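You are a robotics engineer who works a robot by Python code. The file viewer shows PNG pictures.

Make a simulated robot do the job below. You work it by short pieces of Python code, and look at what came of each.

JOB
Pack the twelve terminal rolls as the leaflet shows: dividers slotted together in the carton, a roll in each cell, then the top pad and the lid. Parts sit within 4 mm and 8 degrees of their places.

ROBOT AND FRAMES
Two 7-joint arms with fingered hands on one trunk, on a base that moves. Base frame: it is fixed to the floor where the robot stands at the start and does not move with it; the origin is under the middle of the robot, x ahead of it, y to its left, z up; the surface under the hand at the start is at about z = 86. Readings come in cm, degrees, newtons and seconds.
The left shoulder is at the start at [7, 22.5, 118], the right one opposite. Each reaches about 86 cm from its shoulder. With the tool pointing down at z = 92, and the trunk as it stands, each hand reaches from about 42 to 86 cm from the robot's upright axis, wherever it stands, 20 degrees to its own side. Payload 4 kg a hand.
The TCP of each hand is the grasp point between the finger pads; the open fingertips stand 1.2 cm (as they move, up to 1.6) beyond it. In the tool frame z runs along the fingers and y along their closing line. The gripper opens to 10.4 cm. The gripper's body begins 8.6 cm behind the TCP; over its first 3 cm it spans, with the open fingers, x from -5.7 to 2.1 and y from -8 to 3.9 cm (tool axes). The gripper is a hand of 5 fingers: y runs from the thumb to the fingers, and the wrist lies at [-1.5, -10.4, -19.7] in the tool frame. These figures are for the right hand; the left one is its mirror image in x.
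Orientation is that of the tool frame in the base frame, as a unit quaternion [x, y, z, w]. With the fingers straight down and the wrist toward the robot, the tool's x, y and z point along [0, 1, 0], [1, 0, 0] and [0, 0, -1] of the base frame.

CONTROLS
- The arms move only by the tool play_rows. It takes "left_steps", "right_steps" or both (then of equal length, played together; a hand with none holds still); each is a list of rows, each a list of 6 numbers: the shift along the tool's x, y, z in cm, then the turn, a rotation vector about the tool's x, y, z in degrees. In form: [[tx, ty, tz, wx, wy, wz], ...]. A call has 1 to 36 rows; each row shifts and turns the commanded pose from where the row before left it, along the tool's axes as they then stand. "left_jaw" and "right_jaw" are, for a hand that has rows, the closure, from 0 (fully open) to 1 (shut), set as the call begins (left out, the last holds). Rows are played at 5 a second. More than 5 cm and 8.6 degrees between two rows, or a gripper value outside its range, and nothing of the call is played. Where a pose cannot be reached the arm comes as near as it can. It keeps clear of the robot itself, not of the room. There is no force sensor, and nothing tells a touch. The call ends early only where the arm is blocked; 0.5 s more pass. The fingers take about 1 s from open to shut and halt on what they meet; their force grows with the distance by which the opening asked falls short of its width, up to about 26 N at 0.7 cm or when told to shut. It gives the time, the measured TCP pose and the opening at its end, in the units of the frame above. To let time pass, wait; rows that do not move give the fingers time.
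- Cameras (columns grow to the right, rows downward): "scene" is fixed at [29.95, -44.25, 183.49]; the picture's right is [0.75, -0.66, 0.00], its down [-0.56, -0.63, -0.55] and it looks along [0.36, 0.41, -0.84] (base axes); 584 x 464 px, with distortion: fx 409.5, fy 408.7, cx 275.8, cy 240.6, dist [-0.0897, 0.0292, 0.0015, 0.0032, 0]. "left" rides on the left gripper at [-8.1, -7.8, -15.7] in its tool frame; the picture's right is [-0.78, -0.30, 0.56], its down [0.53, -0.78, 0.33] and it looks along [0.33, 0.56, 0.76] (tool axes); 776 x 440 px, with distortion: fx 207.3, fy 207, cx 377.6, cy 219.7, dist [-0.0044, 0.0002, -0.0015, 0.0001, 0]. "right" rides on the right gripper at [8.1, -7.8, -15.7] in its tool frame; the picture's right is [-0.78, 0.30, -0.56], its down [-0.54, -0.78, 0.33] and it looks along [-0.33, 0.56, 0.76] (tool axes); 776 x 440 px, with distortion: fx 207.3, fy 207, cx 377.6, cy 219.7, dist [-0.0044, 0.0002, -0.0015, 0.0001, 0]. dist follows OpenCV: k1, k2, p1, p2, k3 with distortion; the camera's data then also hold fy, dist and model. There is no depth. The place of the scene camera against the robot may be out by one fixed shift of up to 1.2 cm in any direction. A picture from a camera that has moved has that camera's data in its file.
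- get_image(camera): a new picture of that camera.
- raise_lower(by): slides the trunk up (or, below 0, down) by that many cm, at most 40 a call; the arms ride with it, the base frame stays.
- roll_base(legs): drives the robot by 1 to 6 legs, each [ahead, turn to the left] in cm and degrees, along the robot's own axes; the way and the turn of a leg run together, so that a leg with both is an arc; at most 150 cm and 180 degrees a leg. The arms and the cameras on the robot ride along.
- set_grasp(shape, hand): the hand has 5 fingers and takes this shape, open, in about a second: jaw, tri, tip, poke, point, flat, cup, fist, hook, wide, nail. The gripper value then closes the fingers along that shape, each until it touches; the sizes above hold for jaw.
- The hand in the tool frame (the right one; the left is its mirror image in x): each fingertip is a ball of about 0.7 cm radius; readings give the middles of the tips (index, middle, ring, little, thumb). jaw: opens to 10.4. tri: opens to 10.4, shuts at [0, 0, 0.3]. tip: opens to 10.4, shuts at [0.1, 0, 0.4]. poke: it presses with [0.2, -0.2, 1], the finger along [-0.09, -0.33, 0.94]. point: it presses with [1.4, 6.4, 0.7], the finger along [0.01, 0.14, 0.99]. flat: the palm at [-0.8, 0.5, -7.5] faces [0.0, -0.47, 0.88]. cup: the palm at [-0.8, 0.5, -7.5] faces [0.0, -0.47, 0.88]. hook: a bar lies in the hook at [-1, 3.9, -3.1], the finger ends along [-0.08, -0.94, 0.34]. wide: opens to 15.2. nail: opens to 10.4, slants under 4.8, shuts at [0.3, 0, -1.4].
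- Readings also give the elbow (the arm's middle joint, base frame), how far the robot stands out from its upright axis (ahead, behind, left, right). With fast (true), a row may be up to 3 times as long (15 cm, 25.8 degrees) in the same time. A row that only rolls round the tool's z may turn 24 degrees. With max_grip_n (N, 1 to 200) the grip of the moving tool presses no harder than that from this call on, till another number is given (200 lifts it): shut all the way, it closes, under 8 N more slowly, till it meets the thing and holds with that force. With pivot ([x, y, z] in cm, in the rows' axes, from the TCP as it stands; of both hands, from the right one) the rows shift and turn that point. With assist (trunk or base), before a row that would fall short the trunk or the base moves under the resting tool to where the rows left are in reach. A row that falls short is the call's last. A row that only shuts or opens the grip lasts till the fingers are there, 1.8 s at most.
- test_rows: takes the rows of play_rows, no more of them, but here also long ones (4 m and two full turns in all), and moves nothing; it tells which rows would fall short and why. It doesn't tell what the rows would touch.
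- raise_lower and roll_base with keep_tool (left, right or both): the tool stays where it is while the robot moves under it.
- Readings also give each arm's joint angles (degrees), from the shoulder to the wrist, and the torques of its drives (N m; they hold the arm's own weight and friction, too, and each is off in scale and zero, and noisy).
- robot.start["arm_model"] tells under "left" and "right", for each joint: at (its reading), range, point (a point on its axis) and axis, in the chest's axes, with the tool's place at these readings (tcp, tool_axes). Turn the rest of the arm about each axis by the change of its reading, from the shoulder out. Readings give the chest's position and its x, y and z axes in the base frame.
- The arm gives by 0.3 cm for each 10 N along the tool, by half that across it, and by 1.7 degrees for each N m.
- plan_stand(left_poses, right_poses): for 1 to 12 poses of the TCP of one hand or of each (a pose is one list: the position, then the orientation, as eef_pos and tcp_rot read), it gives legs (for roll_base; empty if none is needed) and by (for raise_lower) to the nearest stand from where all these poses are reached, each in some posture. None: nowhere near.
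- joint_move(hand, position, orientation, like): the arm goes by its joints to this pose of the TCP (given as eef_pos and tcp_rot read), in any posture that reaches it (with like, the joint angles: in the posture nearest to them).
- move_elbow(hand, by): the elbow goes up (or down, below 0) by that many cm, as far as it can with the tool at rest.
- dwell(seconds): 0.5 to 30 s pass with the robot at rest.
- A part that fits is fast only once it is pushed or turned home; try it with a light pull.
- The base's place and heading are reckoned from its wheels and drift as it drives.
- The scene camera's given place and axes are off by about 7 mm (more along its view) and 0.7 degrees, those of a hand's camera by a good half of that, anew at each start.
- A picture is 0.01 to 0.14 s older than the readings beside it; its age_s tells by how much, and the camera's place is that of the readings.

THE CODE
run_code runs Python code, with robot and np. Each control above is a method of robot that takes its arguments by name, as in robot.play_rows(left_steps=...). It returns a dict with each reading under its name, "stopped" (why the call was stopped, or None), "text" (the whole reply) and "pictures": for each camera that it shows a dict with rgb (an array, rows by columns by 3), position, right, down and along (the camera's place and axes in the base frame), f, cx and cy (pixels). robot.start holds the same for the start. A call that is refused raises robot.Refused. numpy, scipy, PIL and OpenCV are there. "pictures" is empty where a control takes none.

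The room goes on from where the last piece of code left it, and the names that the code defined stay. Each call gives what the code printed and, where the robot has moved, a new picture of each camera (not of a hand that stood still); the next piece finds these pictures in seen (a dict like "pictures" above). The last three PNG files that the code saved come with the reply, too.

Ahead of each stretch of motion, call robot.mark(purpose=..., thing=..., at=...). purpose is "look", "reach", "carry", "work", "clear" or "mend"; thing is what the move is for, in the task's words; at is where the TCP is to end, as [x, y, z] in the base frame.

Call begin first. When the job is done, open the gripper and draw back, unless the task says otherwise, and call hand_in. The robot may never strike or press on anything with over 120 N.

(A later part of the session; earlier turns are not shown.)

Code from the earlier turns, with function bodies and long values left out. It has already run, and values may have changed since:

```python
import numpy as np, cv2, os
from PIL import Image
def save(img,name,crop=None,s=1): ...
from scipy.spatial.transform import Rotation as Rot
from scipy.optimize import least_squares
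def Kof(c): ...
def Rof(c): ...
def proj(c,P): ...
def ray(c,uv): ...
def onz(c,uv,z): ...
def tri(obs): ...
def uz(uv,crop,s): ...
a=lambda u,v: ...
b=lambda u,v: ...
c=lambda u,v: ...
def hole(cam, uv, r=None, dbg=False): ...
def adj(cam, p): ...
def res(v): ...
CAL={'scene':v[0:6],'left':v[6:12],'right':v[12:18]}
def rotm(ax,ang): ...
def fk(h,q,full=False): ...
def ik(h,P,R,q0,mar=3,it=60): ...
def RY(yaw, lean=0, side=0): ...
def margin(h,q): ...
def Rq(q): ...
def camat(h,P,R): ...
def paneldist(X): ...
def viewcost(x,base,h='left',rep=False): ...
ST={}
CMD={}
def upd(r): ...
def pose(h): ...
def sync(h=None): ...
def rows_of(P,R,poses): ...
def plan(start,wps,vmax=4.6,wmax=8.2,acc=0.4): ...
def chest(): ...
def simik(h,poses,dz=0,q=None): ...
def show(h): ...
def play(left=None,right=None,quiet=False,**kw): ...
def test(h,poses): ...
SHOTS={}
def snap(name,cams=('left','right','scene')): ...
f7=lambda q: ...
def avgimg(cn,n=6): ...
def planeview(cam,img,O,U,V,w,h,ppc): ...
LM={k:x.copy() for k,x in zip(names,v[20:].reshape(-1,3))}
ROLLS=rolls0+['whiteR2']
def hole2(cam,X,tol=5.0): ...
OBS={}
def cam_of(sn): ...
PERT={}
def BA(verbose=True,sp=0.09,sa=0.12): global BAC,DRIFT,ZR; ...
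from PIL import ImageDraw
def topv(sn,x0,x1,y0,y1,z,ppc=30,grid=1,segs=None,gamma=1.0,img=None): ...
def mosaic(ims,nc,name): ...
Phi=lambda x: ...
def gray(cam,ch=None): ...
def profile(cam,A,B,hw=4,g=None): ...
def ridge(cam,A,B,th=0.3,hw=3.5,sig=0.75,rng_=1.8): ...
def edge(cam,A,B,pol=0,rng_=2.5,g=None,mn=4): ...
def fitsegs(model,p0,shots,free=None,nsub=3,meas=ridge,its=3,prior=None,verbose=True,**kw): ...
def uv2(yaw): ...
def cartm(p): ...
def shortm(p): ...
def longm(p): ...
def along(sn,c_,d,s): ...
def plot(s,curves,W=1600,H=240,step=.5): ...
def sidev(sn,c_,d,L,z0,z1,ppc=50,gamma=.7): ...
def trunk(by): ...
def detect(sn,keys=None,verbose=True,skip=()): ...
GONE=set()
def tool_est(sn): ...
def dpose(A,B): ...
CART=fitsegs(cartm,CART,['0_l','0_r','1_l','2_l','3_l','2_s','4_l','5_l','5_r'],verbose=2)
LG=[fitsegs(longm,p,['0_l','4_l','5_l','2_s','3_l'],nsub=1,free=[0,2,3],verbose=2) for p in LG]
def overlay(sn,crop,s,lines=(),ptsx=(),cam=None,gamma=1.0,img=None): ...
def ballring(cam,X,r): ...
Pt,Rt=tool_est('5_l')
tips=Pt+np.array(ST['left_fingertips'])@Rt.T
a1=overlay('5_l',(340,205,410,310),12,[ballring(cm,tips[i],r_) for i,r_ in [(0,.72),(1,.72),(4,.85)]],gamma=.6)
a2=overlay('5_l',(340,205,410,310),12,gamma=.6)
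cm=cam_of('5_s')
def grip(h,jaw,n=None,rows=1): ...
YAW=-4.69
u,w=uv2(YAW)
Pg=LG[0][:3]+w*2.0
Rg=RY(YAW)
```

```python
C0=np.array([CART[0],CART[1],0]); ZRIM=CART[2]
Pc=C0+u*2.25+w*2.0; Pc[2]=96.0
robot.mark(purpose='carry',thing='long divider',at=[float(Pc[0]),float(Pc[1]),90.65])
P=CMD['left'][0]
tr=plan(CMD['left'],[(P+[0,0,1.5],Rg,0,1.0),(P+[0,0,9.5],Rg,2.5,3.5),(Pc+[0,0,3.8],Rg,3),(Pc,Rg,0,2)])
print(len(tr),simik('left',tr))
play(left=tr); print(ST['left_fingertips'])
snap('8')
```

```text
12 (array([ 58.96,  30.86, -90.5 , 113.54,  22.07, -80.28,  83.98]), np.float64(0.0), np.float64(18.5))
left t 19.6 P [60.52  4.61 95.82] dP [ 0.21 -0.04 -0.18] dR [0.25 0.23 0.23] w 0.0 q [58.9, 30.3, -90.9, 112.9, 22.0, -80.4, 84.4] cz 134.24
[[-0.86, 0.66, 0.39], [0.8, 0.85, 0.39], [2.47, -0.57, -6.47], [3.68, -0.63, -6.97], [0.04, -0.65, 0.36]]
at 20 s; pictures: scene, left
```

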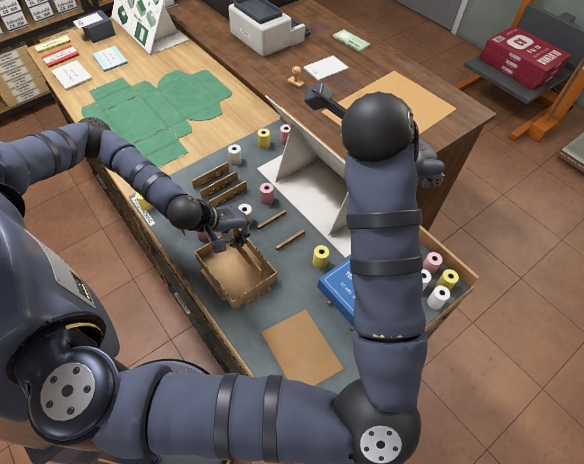

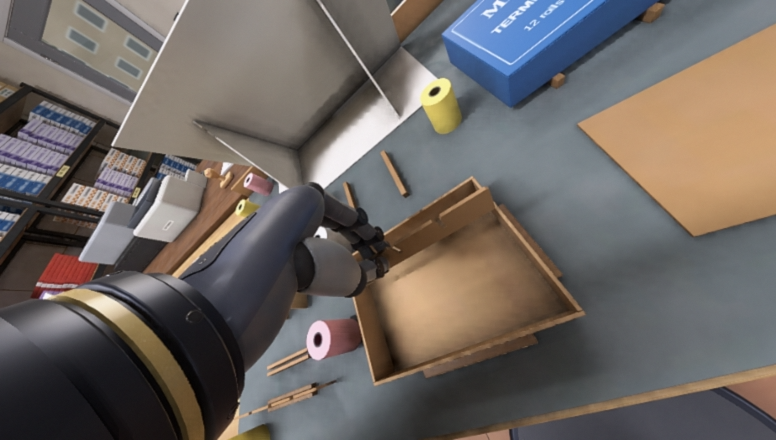

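```python
def locate(sn,keys=None,skip=(),rim=True,verbose=True,sp=0.12,sa=0.15,rimsegs=(0,1,2,3)):
    PERT.setdefault(sn,np.zeros(6))
    for it in range(2):
        detect(sn,keys,verbose=False,skip=skip); cam=cam_of(sn)
        ob=[(LM[k],o[0]) for (s_,k),o in OBS.items() if s_==sn]; ms=[]
        if rim:
            for i,(A,B) in enumerate(cartm(CART)):
                if i not in rimsegs: continue
                for k in range(6):
                    m=ridge(cam,A+(B-A)*k/6,A+(B-A)*(k+1)/6,rng_=3 if it==0 else 1.5)
                    if m is not None: ms.append(m)
        def res(x):
            PERT[sn]=x; c_=cam_of(sn)
            return np.concatenate([x/[sp,sp,sp,sa,sa,sa]]+[(proj(c_,X)[0]-uv)/0.12 for X,uv in ob]+[[(proj(c_,m[0])[0]-m[1])@m[2]/0.25] for m in ms])
        sol=least_squares(res,PERT[sn],loss='cauchy',f_scale=2); r=res(sol.x)
    if verbose: print(sn,'pert',PERT[sn],'holes',len(ob),'rim',len(ms),'res',(r[6:6+2*len(ob)]*.12).round(2),'rim med',np.median(abs(r[6+2*len(ob):]*.25)).round(2) if ms else '')
for sn in ['6_l','7_l','8_l','8_r']: locate(sn)
detect('8_s')
def divpose(p): return np.array(p[:3]),rotm([0,0,1],np.radians(p[3]))@rotm([0,1,0],np.radians(p[4]))@rotm([1,0,0],np.radians(p[5]))
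def longlines(T,slots=True):
    c_,R=T; f=lambda x,y,z:c_+R@[x,y,z]; L=8.75; o=[]
    for sx in(-.15,.15): o.append([f(sx,-L,0),f(sx,L,0)])
    o.append([f(-.15,-L,0),f(-.15,-L,-3.8),f(-.15,L,-3.8),f(-.15,L,0)])
    for y in(-4.5,0,4.5): o.append([f(-.15,y-.4,0),f(-.15,y-.18,-1.9),f(-.15,y+.18,-1.9),f(-.15,y+.4,0)])
    return o
T7=divpose(list(LG[0])+[0,0]); H7=tool_est('7_l'); H8=tool_est('8_l')
rel=lambda H,T:(H[1].T@(T[0]-H[0]),H[1].T@T[1]); comp=lambda H,T:(H[0]+H[1]@T[0],H[1]@T[1])
G7=rel(H7,T7); T8=comp(H8,G7); print(G7[0],dpose(H8,CMD['left']),dpose(H7,(Pg,Rg)))
mosaic([overlay('7_l',(360,165,520,290),5,longlines(T7),gamma=.7),overlay('8_l',(360,165,520,290),5,longlines(T8),gamma=.7),overlay('7_l',(360,165,520,290),5,gamma=.7),overlay('8_l',(360,165,520,290),5,gamma=.7)],2,'a.png')
mosaic([overlay('8_r',(0,170,200,350),4,longlines(T8),gamma=.7),overlay('8_r',(0,170,200,350),4,gamma=.7),overlay('8_s',(190,205,290,305),8,longlines(T8),gamma=.7),overlay('8_s',(190,205,290,305),8,gamma=.7)],2,'b.png')
```

```text
6_l pert [ 0.05 -0.01 -0.08  0.02  0.03  0.03] holes 6 rim 7 res [ 0.03 -0.01  0.02 -0.03 -0.    0.01  0.02 -0.2  -0.03  0.09 -0.02  0.12] rim med 0.12
7_l pert [ 0.06 -0.04 -0.09  0.05  0.    0.01] holes 6 rim 7 res [ 0.03  0.   -0.   -0.02  0.01  0.   -0.09 -0.1   0.03  0.04  0.01  0.09] rim med 0.13
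8_l pert [-0.11 -0.03 -0.03 -0.04  0.04  0.04] holes 3 rim 21 res [-0.06  0.02  0.07 -0.04  0.01  0.08] rim med 0.05
8_r pert [-0.14  0.07 -0.01  0.09  0.02 -0.09] holes 9 rim 13 res [-0.02  0.01  0.08  0.06  0.02 -0.01 -0.03  0.02 -0.15  0.02  0.   -0.03  0.04  0.1   0.08  0.11  0.07  0.05] rim med 0.16
8_s pink2[0.01 0.02] yel_mid[0.   0.01] whiteL[0.02 0.01] yelL[-0.03 -0.  ] pinkR[-0.    0.01] yelR[-0.01 -0.01] whiteR2[0.   0.01]
[-2.01  0.02 -0.47] [ 0.12 -0.03 -0.    0.3   0.19  0.21] [-0.02  0.01  0.12 -0.03 -0.04  0.22]
at 20 s; pictures: a.png, b.png
```

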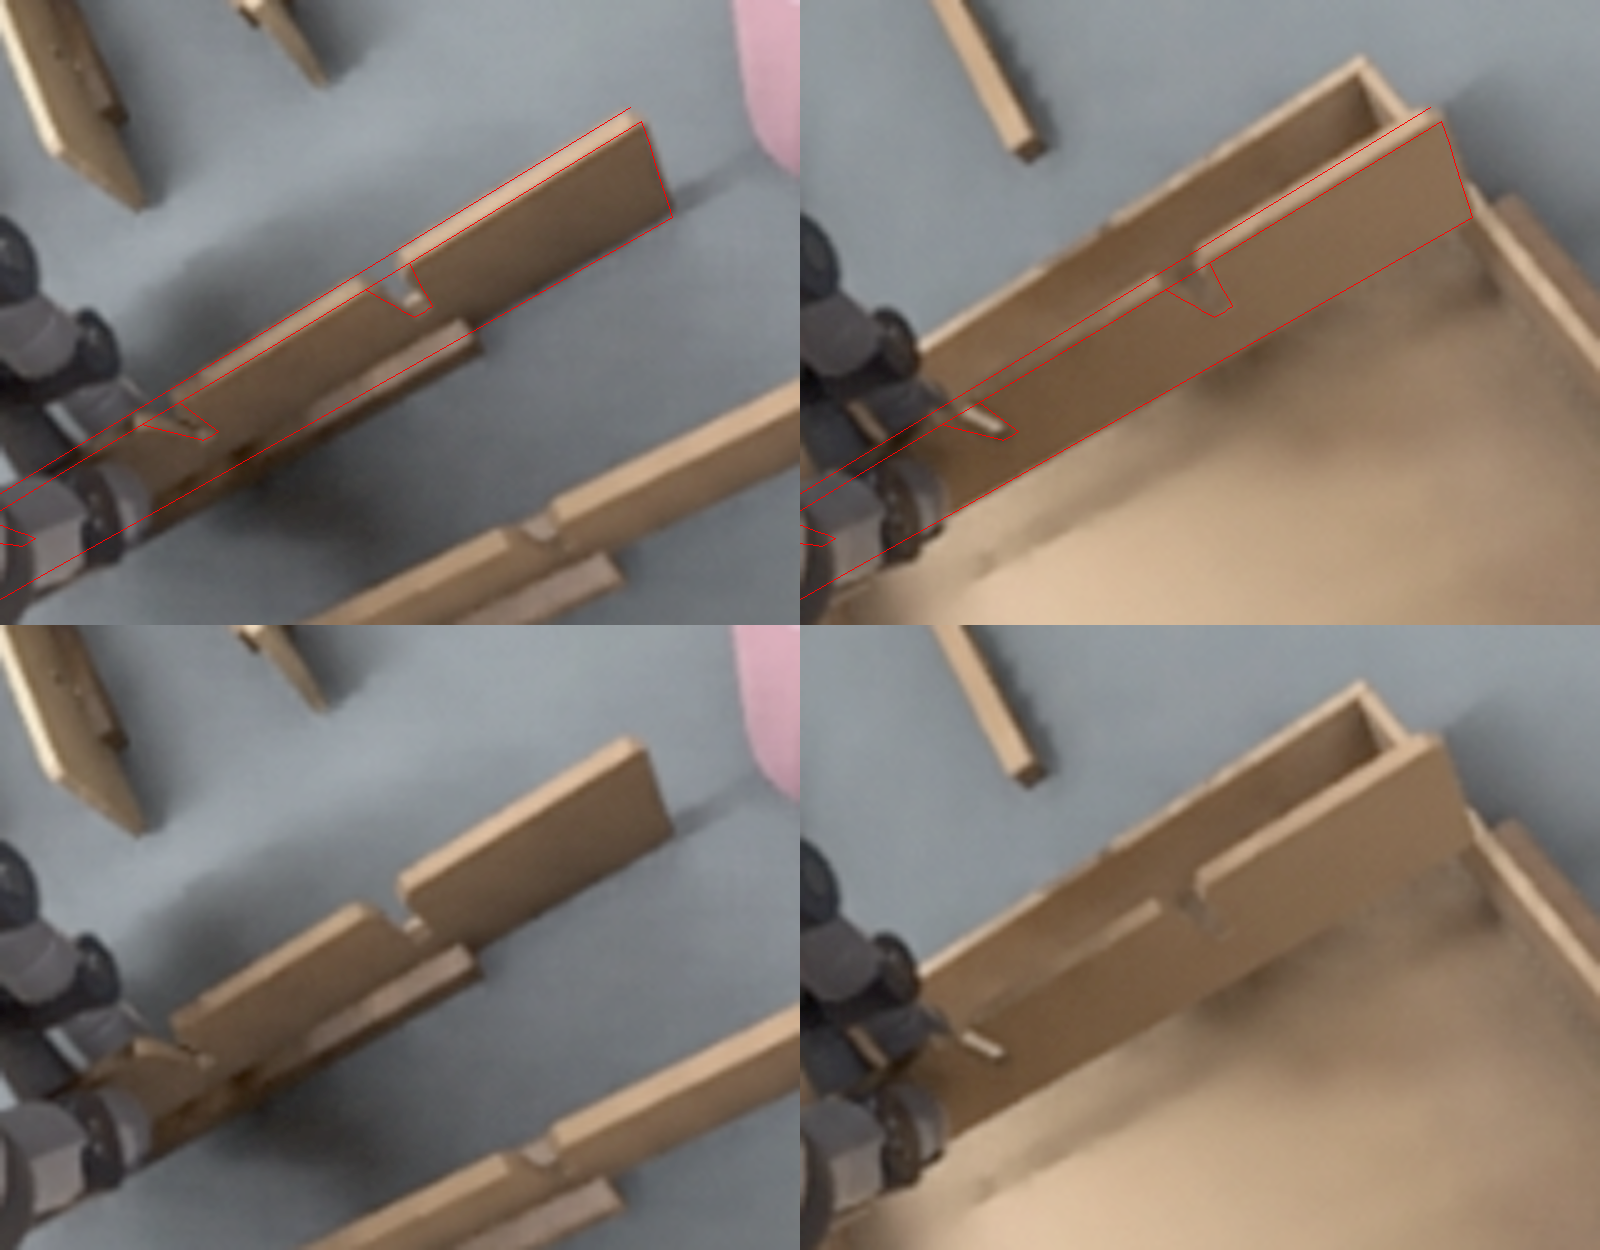

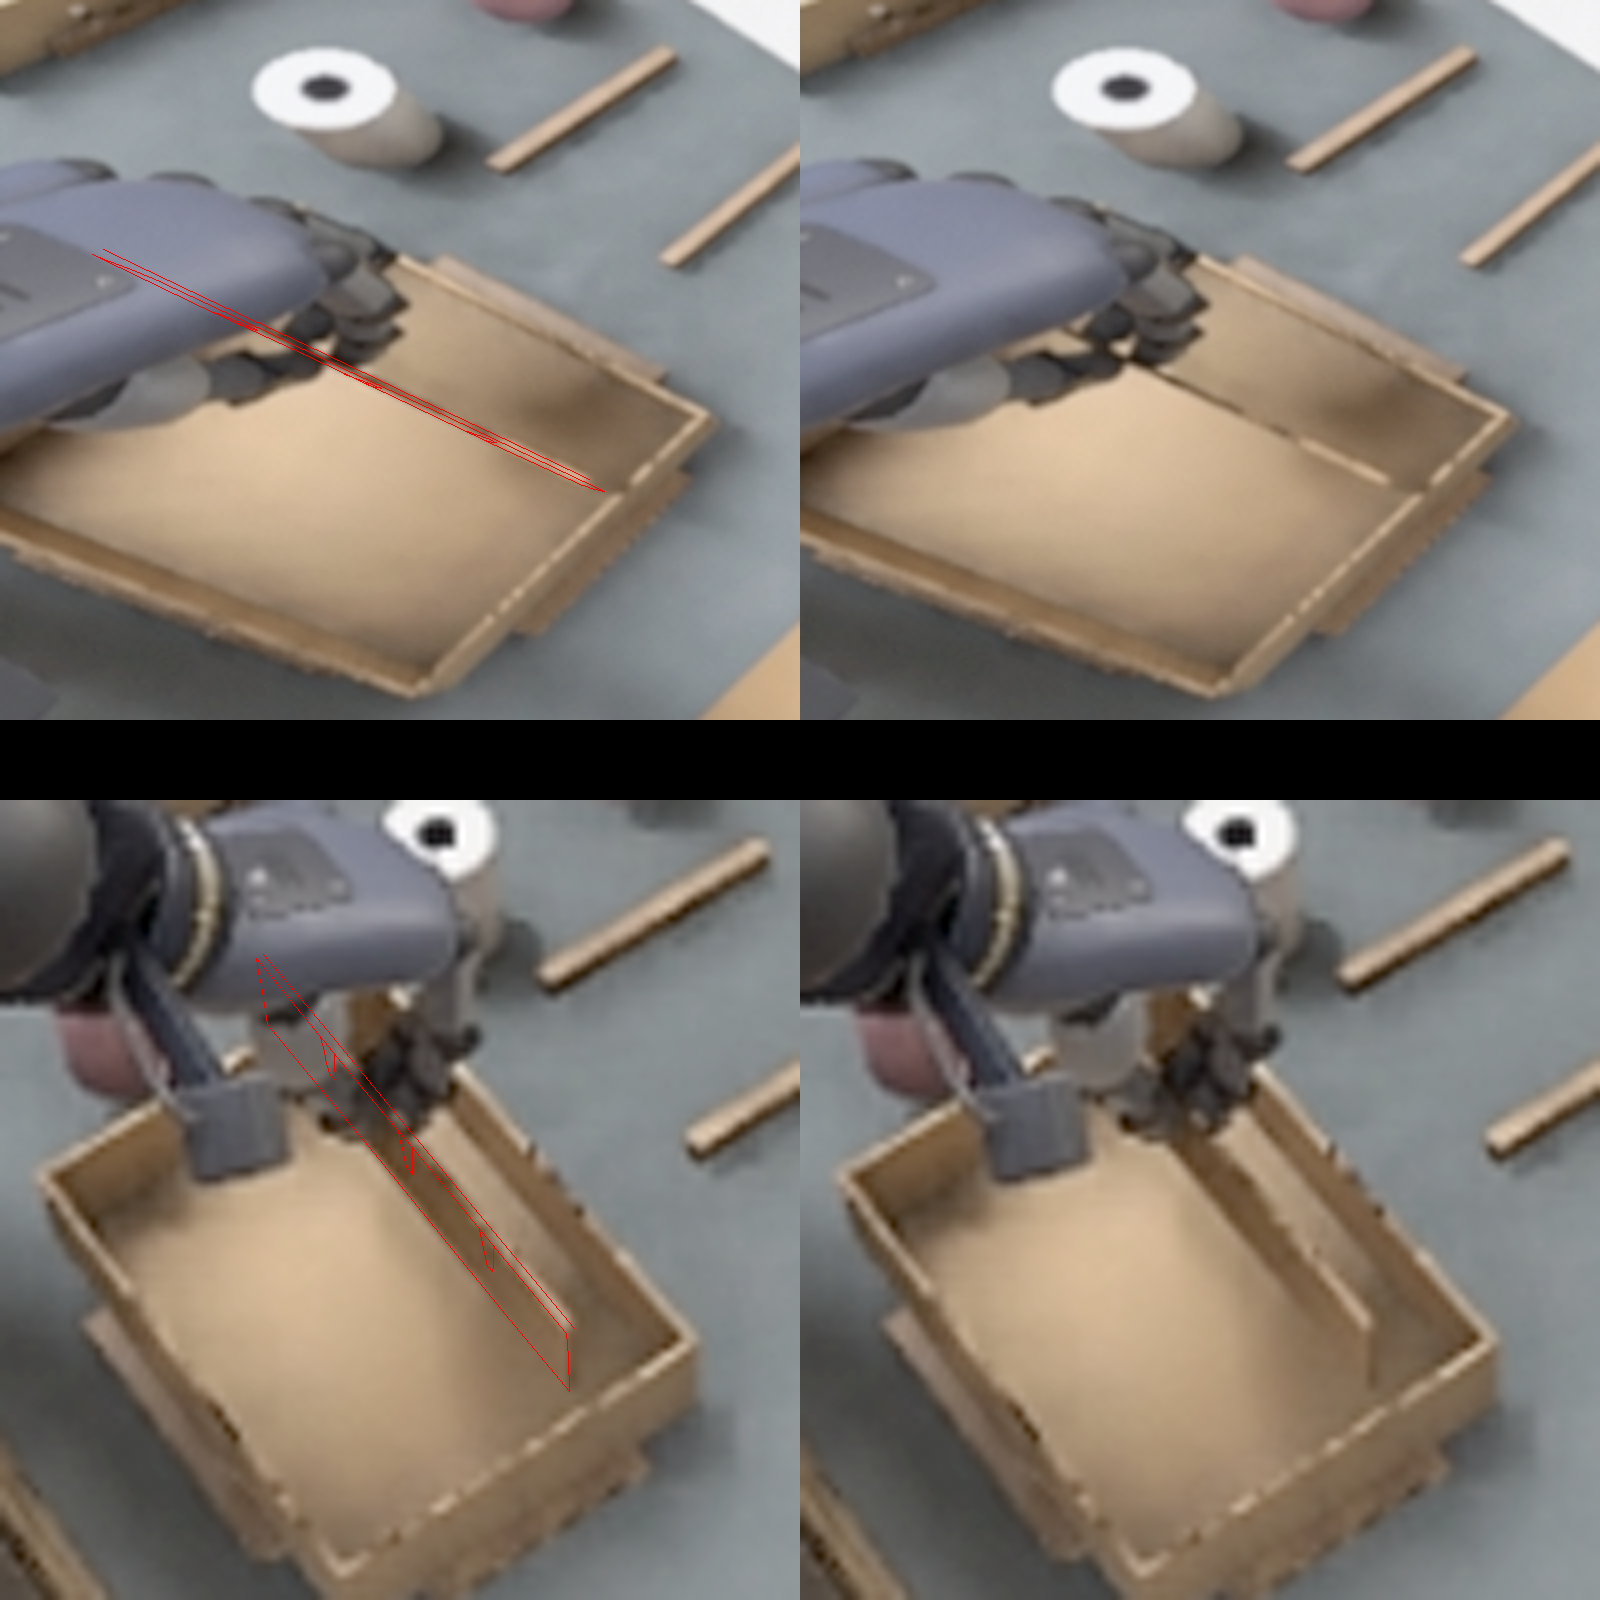

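```python
def floorm(p):
    c_=np.array([CART[0],CART[1],p[0]]); u,w=uv2(CART[3]); W,L=CART[4]/2-.15,CART[5]/2-.15
    return [(c_+u*W-w*(L-2),c_+u*W+w*(L-2),['0_l','0_r']),(c_-u*W-w*(L-2),c_-u*W+w*(L-2),['3_l']),(c_-w*L-u*(W-2),c_-w*L+u*(W-2),['0_l','3_l'])]
zf=fitsegs(floorm,[87.45],['0_l','0_r','3_l'],meas=edge,verbose=2,rng_=1.5)
def botm(p):
    c_,R=divpose(list(LG[0])+[0,0]); f=lambda x,y,z:c_+R@[x,y,z]
    return [(f(-.15,-8.4,-p[0]),f(-.15,-5.6,-p[0]),['6_l','5_l']),(f(.15,-8.4,-p[0]),f(.15,-5.6,-p[0]),['3_l'])]
print(fitsegs(botm,[3.8],['6_l','5_l','3_l'],meas=edge,verbose=2,rng_=1.5))
CART2=fitsegs(cartm,CART,['0_l','1_l','2_l','3_l','2_s','4_l','5_l','8_l'],verbose=1,nsub=5)
```

```text
p [87.48] sd [0.02] n 15 med|r| 0.07
  0_l [(0, -0.06), (0, -0.16), (0, -0.08), (2, 0.01), (2, 0.05), (2, 0.07)]
  0_r [(0, -0.0), (0, -0.02), (0, -0.03)]
  3_l [(1, 0.06), (1, 0.15), (1, 0.1), (2, 0.28), (2, 0.18), (2, 0.07)]
p [3.7] sd [0.02] n 9 med|r| 0.03
  6_l [(0, -0.02), (0, -0.03), (0, -0.05)]
  5_l [(0, 0.03), (0, -0.04), (0, 0.06)]
  3_l [(1, -0.08), (1, -0.03), (1, -0.0)]
[3.7]
p [57.91  2.85 91.42 -4.67 13.64 18.17] sd [0.   0.   0.01 0.04 0.01 0.01] n 142 med|r| 0.05
at 20 s; pictures: none, as the robot has not moved
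```

```python
YAW=-4.67; u,w=uv2(YAW); C0=np.array([57.91,2.85,0]); RC=rotm([0,0,1],np.radians(YAW))
def hand_for(T,G): R=T[1]@G[1].T; return T[0]-R@G[0],R
def cart(a_,b_,z): return C0+u*a_+w*b_+[0,0,z]
def incart(T): return np.r_[(T[0]-C0)@RC,np.degrees(Rot.from_matrix(RC.T@T[1]).as_rotvec())]
CMD['left']=H8
print('now',incart(T8))
A=hand_for((cart(2.25,0,95.7),RC),G7); B=hand_for((cart(2.25,0,91.65),RC),G7)
play(left=plan(CMD['left'],[(*A,0.3,0.6),(*B,0,0.9)]))
snap('9',('left','right','scene')); locate('9_l'); H9=tool_est('9_l'); T9=comp(H9,G7); print(incart(T9))
locate('9_r')
mosaic([overlay('9_l',(360,150,520,290),5,longlines(T9),gamma=.7),overlay('9_r',(30,210,190,350),5,longlines(T9),gamma=.7),overlay('9_l',(360,150,520,290),5,gamma=.7),overlay('9_r',(30,210,190,350),5,gamma=.7)],2,'a.png')
```

```text
now [ 2.39 -0.04 96.46  0.31  0.26 -0.04]
left t 21.3 P [60.36  4.56 91.33] dP [ 0.07 -0.11  0.15] dR [-0.15 -0.6  -0.18] w 0.01 q [54.2, 29.5, -92.5, 107.7, 15.9, -75.1, 85.5] cz 134.27
9_l pert [-0.14 -0.19 -0.1  -0.14 -0.07  0.04] holes 3 rim 20 res [-0.08 -0.03 -0.14  0.16  0.04 -0.04] rim med 0.07
[ 2.34 -0.14 92.03 -0.08 -0.46 -0.08]
9_r pert [-0.14  0.1   0.01  0.03  0.02 -0.08] holes 9 rim 15 res [-0.08 -0.02 -0.03  0.   -0.08 -0.05  0.05  0.01 -0.04 -0.01  0.    0.03  0.09  0.04 -0.02 -0.05 -0.01  0.09] rim med 0.09
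at 21 s; pictures: scene, left, a.png
```

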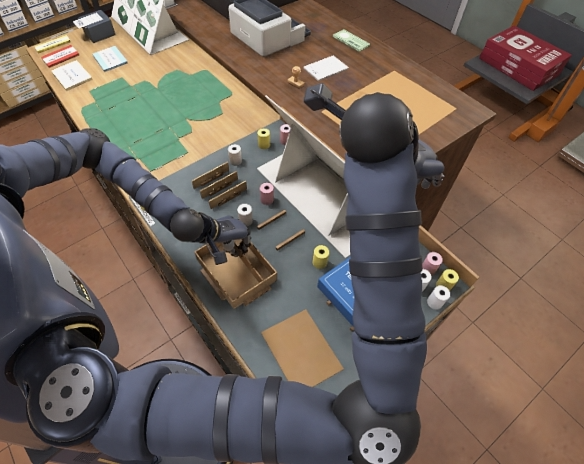

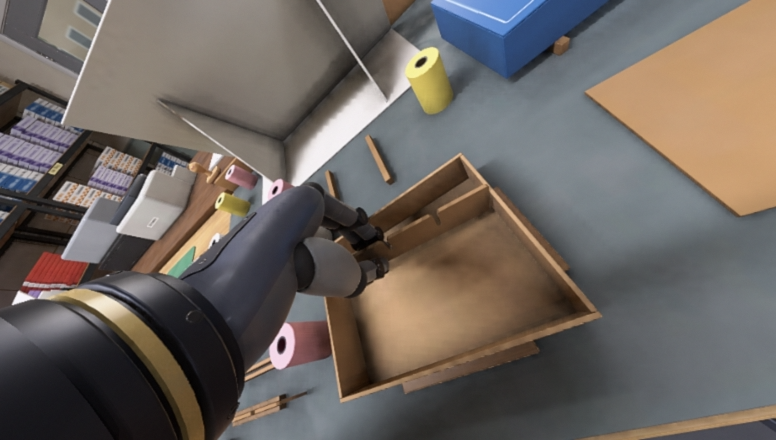

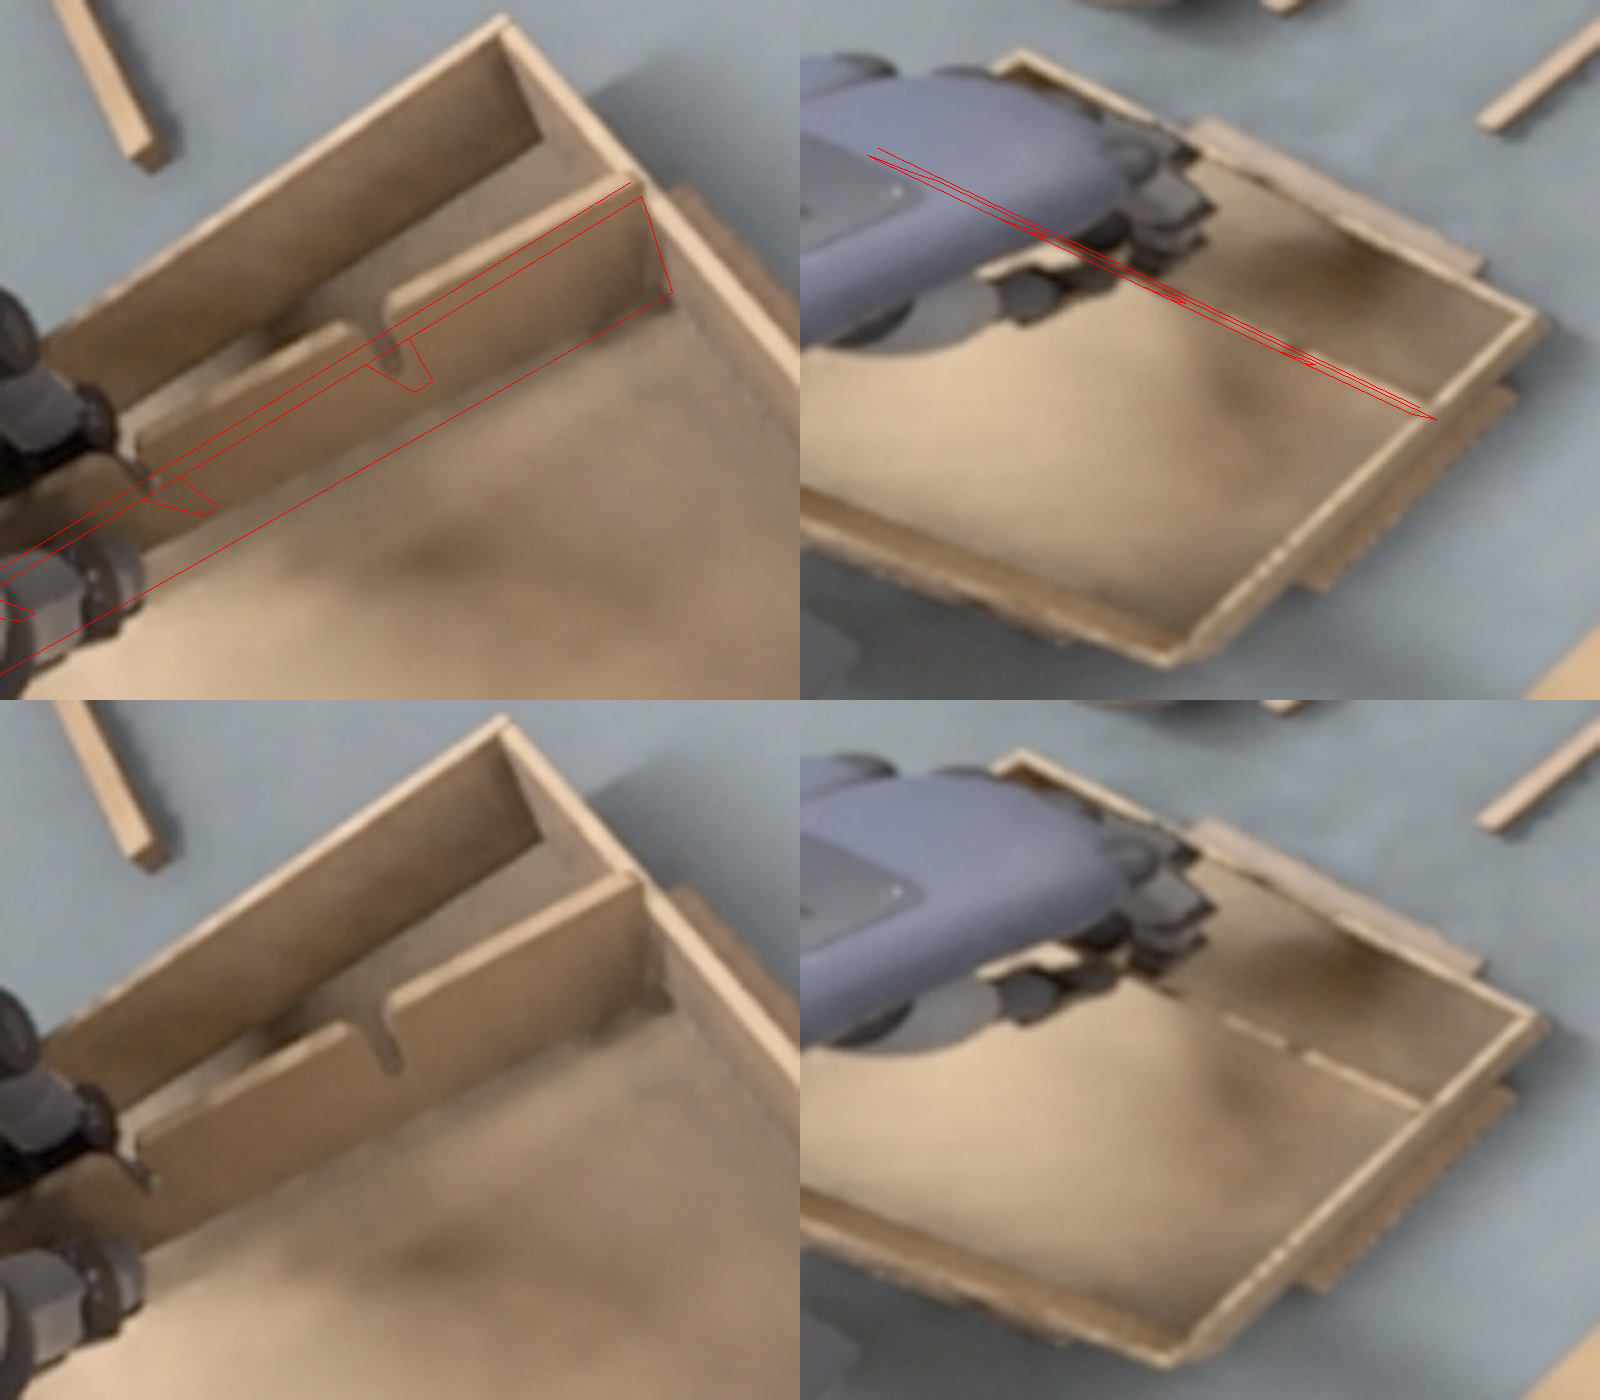

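```python
print(ST['left_fingertips'],ST['left_joint torques'])
def fitpts(obs,p0,lines=(),prior=(1,1,1,5,5,20)):
    def res(p):
        c_,R=divpose(p); r=[(p-np.array(p0))/prior]
        for sn,X,uv in obs: r.append((proj(cam_of(sn),c_+R@np.array(X))[0]-uv)/0.5)
        return np.concatenate(r)
    s=least_squares(res,p0); print(s.x,(s.fun[6:]*.5).round(1)); return s.x
zl=lambda x,y:uz((x,y-700),(360,150),5); zr=lambda x,y:uz((x-800,y-700),(30,210),5)
o=[('9_l',[-.15,-8.77,0],zl(641,884)),('9_l',[-.15,-4.9,0],zl(398,1006)),('9_l',[-.15,-4.5,-1.9],zl(399,1075)),('9_l',[-.15,0,-1.9],zl(155,1195)),('9_l',[-.15,-.4,0],zl(141,1141)),('9_r',[0,-4.5,0],zr(1295,1051))]
p=fitpts(o,list(T9[0])+[YAW,0,0]); T9b=divpose(p); print(incart(T9b))
for y in(-8.77,8.77): print((T9b[0]+T9b[1]@[0,y,-3.7]-C0)@RC)
mosaic([overlay('9_s',(190,205,290,305),8,longlines(T9b),gamma=.7),overlay('9_s',(190,205,290,305),8,gamma=.7),overlay('9_l',(300,150,520,330),3.6,longlines(T9b),gamma=.7),overlay('9_l',(300,200,400,300),8,gamma=.6)],2,'a.png')
```

```text
[[-0.86, 0.66, 0.39], [0.82, 0.75, 0.28], [2.47, -0.57, -6.47], [3.68, -0.63, -6.97], [0.04, -0.65, 0.36]] [8.3, 1.85, 2.97, 1.43, -0.08, 0.0, -0.04]
[60.24  2.24 93.84 -3.25  2.42 11.76] [ 0.2 -0.2  0.2  0.3 -0.8  0.2  0.6 -0.  -0.4 -0.   0.4  0.1]
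[ 2.37 -0.42 93.84 11.72  2.56  1.16]
[ 2.34 -8.25 88.44]
[ 2.07  8.92 92.01]
at 21 s; pictures: a.png
```

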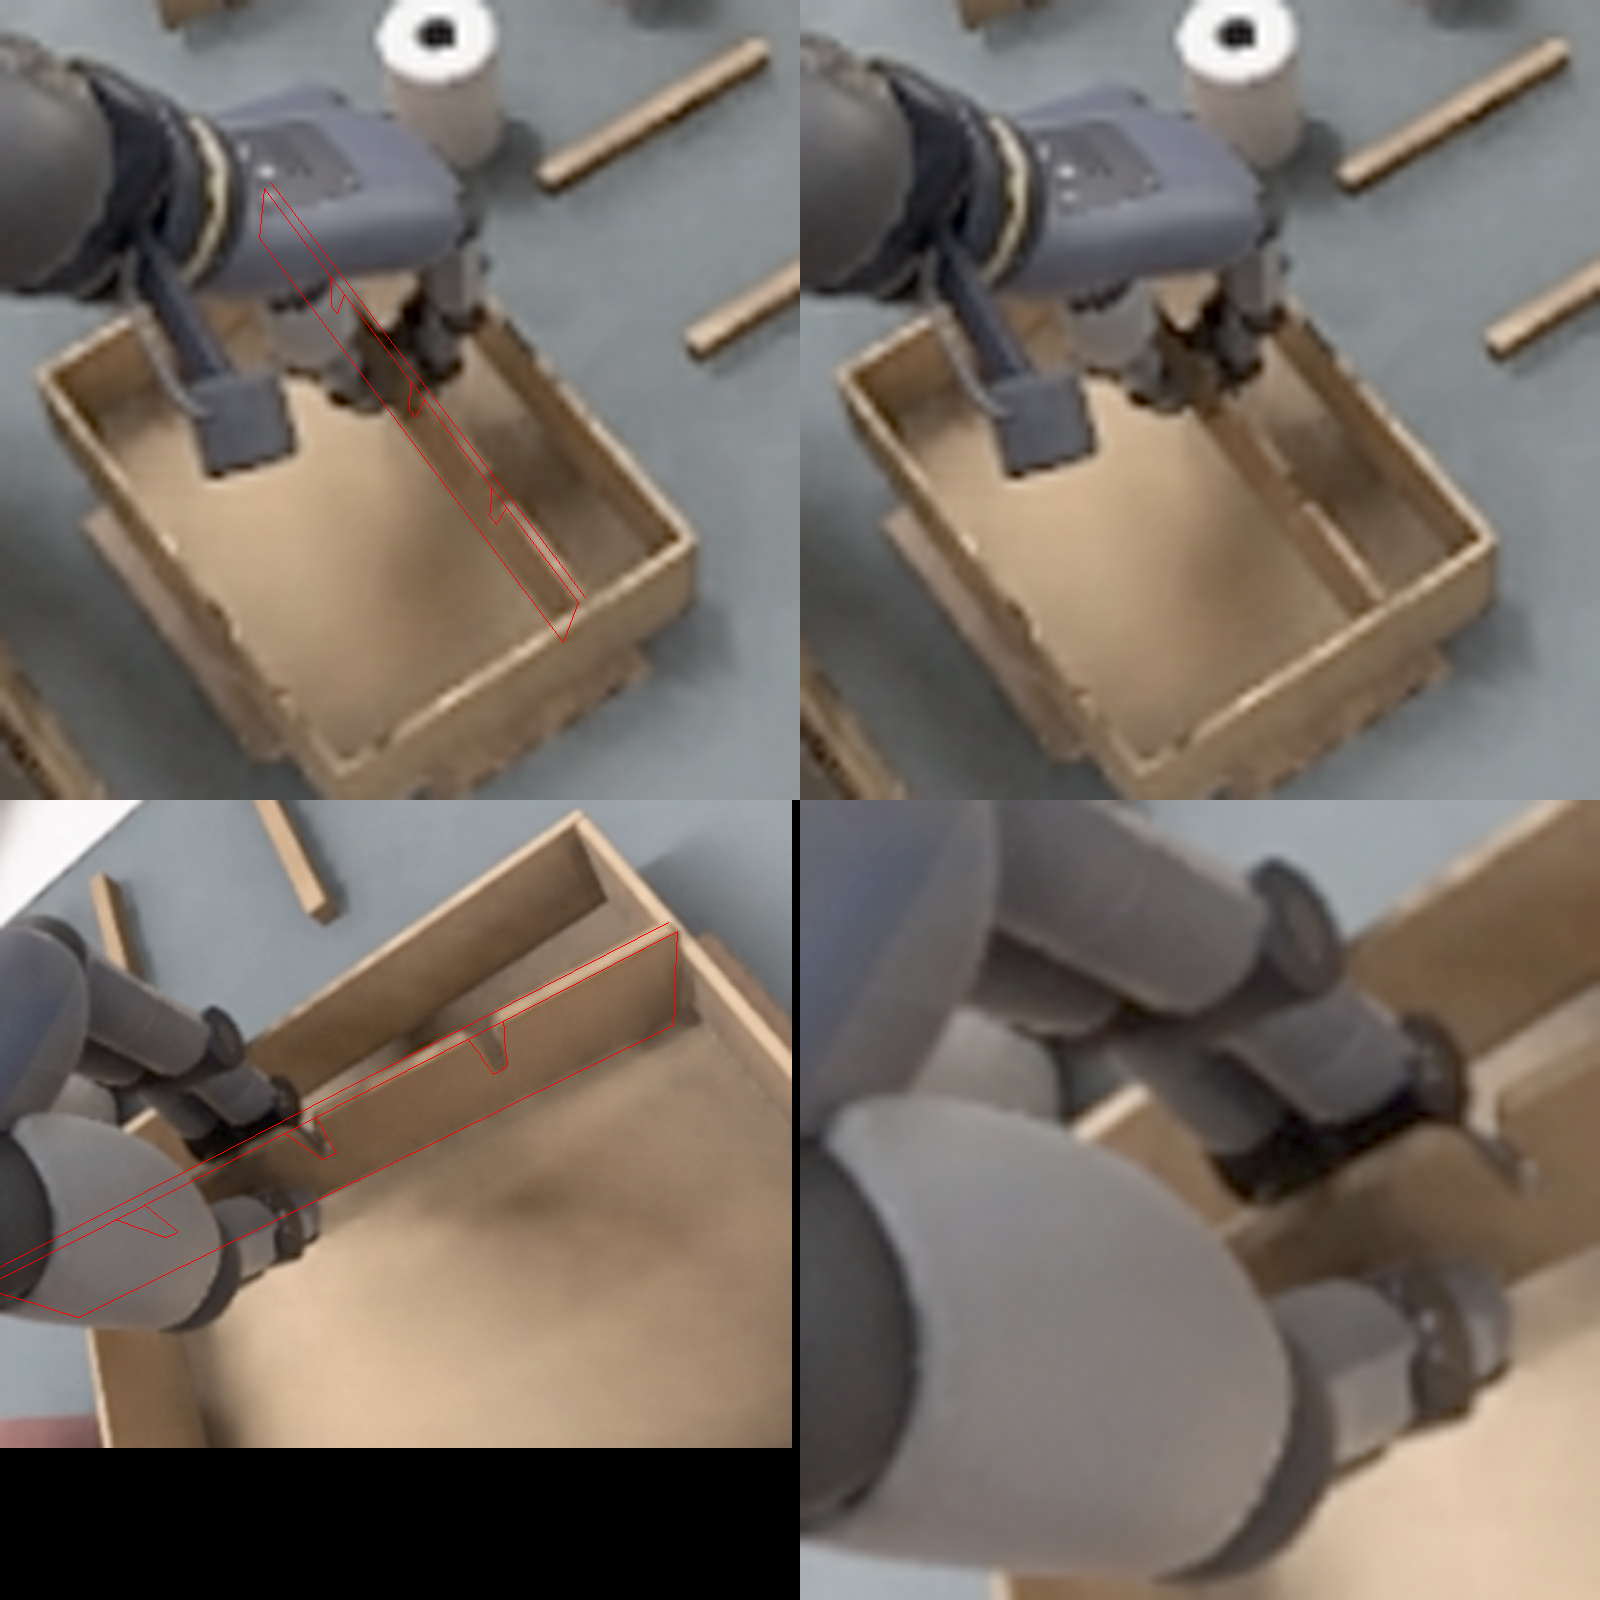

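```python
def frameview(sn,O,U,V,s0,s1,t0,t1,ppc=100,gamma=.7,step=.5,cam=None):
    cam=cam or cam_of(sn); im=planeview(cam,cam['rgb'],O+U*s0+V*t1,U,-V,s1-s0,t1-t0,ppc)
    I=Image.fromarray((255*(im/255.)**gamma).astype(np.uint8)); dr=ImageDraw.Draw(I)
    for s_ in np.arange(np.ceil(s0/step)*step,s1,step):
        dr.text(((s_-s0)*ppc-8,0),f'{s_:g}',fill=(255,255,0))
        for t in np.arange(np.ceil(t0/step)*step,t1,step): a_,b_=(s_-s0)*ppc,(t1-t)*ppc; dr.point([(a_,b_),(a_-1,b_),(a_,b_-1),(a_-1,b_-1)],fill=(0,255,255))
    for t in np.arange(np.ceil(t0/step)*step,t1,step): dr.text((0,(t1-t)*ppc-5),f'{t:g}',fill=(255,255,0))
    dr.text((30,14),sn,fill=(255,255,255)); return np.array(I)
ims=[frameview(sn,LG[1][:3],-w,u,-9.6,9.6,-1,1,90) for sn in ['6_l','5_l','4_l','0_l']]
ims+=[frameview(sn,LG[0][:3],-w,u,-9.6,9.6,-1,1,90) for sn in ['6_l','4_l']]
ims+=[frameview(sn,cart(0,0,91.42),-w,u,-9.6,9.6,-4,-2,90) for sn in ['8_l','9_l']]
mosaic(ims,1,'a.png')
```

```text
at 21 s; pictures: a.png
```

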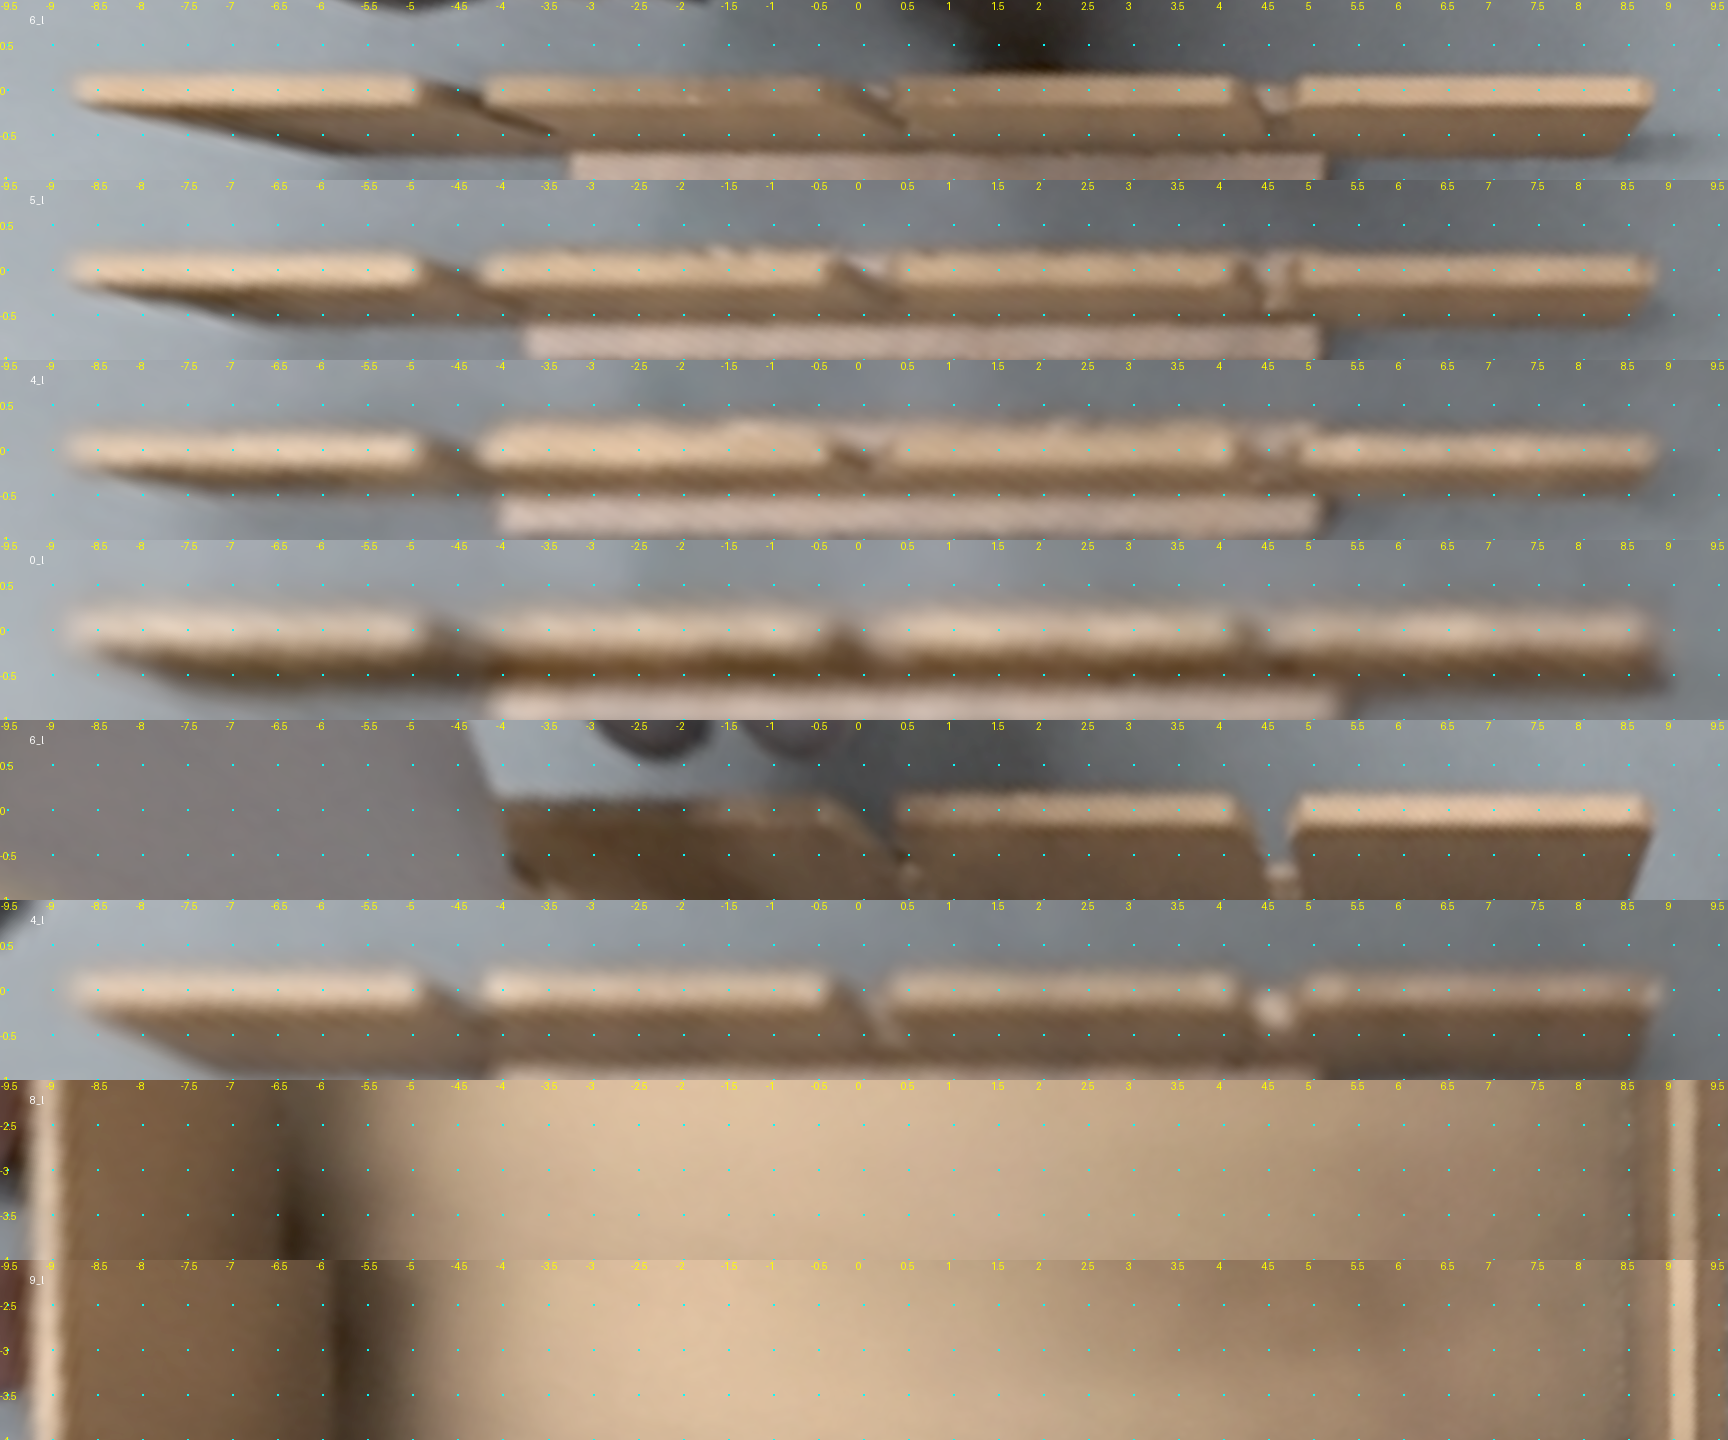

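```python
def topsegs(p):
    c_,R=divpose(p); f=lambda x,y,z:c_+R@[x,y,z]
    return [(f(0,-8.3,0),f(0,-5.2,0)),(f(0,-3.9,0),f(0,-1.2,0))]
rid=[]
for sn in ['9_l','9_r','9_s']:
    for i,(A_,B_) in enumerate(topsegs(p)):
        for k in range(2):
            m=ridge(cam_of(sn),A_+(B_-A_)*k/2,A_+(B_-A_)*(k+1)/2)
            if m is not None: rid.append((sn,i,(k+.5)/2,m[1],m[2]))
print([(r_[0],r_[1]) for r_ in rid])
def res(x,con):
    c_,R=divpose(x); sg=topsegs(x); r=[]
    for sn,X,uv in o: r+=list((proj(cam_of(sn),c_+R@np.array(X))[0]-uv)/0.6)
    for sn,i,f,uv,n in rid: r.append((proj(cam_of(sn),sg[i][0]*(1-f)+sg[i][1]*f)[0]-uv)@n/0.2)
    r.append(x[4]/3); r.append(con*((c_+R@[0,8.75,-3.7])[2]-91.4)/0.05); return np.array(r)
for con in(0,1):
    s_=least_squares(res,p,args=(con,),loss='soft_l1'); Tn=divpose(s_.x); print(s_.cost,incart(Tn))
    print('  corners',[(Tn[0]+Tn[1]@[0,y,z]-C0)@RC for y,z in[(-8.8,0),(-8.8,-3.7),(8.8,-3.7)]])
    print('  tips in divider frame',(H9[0]+np.array(ST['left_fingertips'])[[0,1,4]]@H9[1].T-Tn[0])@Tn[1])
Image.fromarray(frameview('9_l',Tn[0]-Tn[1][:,0]*.15,-Tn[1][:,1],Tn[1][:,2],-4,10,-5,1,110,gamma=.8)).save('a.png')
```

```text
[('9_l', 0), ('9_l', 0), ('9_l', 1), ('9_l', 1), ('9_r', 0), ('9_r', 0), ('9_r', 1), ('9_s', 0), ('9_s', 0), ('9_s', 1), ('9_s', 1)]
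4.951910464603465 [ 2.43 -0.35 93.64  9.75  2.28  0.8 ]
  corners [array([ 2.52, -9.03, 92.15]), array([ 2.37, -8.4 , 88.51]), array([ 2.18,  8.94, 91.49])]
  tips in divider frame [[ 0.68  0.92 -2.65]
 [ 0.79  2.59 -2.82]
 [-0.61  1.82 -2.84]]
5.011092891914647 [ 2.44 -0.34 93.61  9.44  2.37  0.67]
  corners [array([ 2.51, -9.03, 92.17]), array([ 2.36, -8.42, 88.52]), array([ 2.21,  8.94, 91.41])]
  tips in divider frame [[ 0.67  0.93 -2.61]
 [ 0.77  2.6  -2.78]
 [-0.63  1.83 -2.8 ]]
at 21 s; pictures: a.png
```

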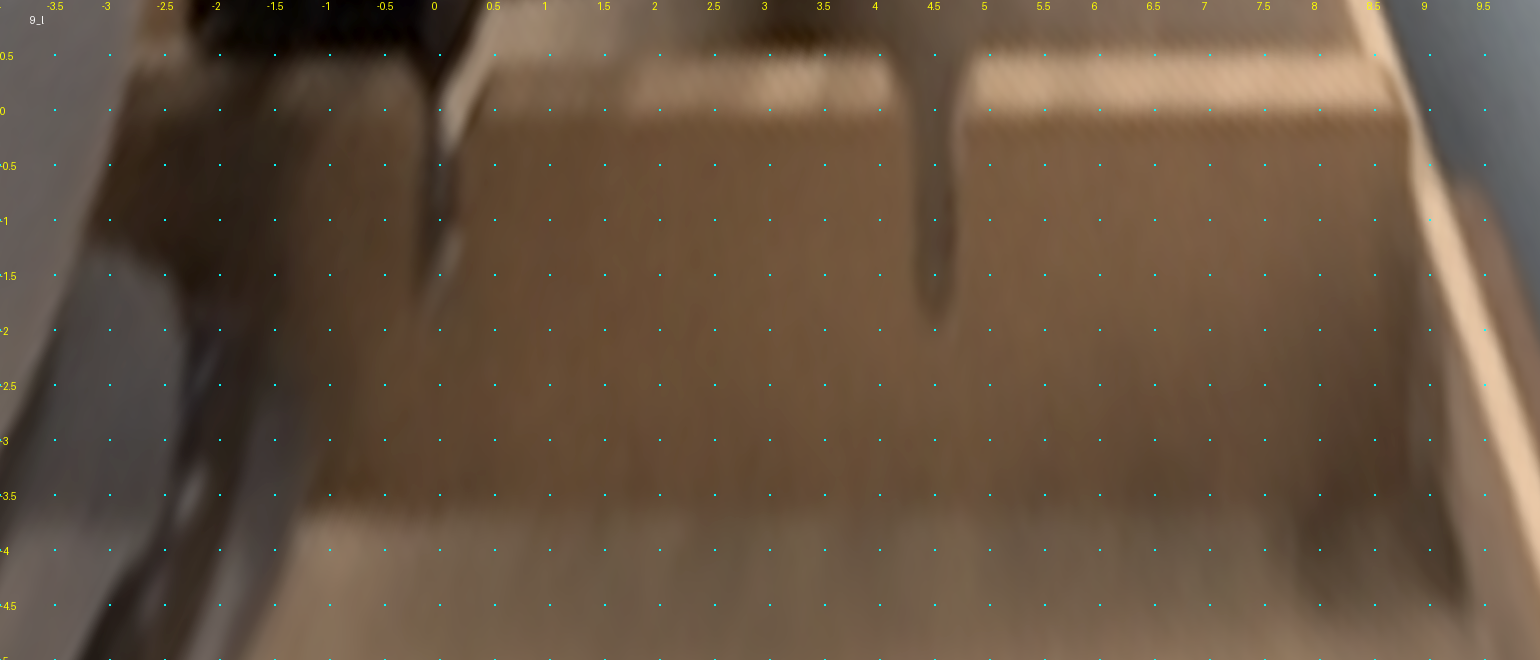

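```python
H8=tool_est('8_l')
ims=[frameview(sn,H8[0]+H8[1][:,0]*xo,H8[1][:,1],-H8[1][:,2],-8,7,-2,10,55,gamma=.55,step=1) for sn,xo in [('8_l',-0.9),('8_r',-0.9),('8_s',-0.9)]]
H5=tool_est('5_l')
ims.append(frameview('5_s',H5[0]-H5[1][:,0]*.9,H5[1][:,1],-H5[1][:,2],-8,7,-2,10,55,gamma=.55,step=1))
mosaic(ims,2,'a.png')
```

```text
at 21 s; pictures: a.png
```

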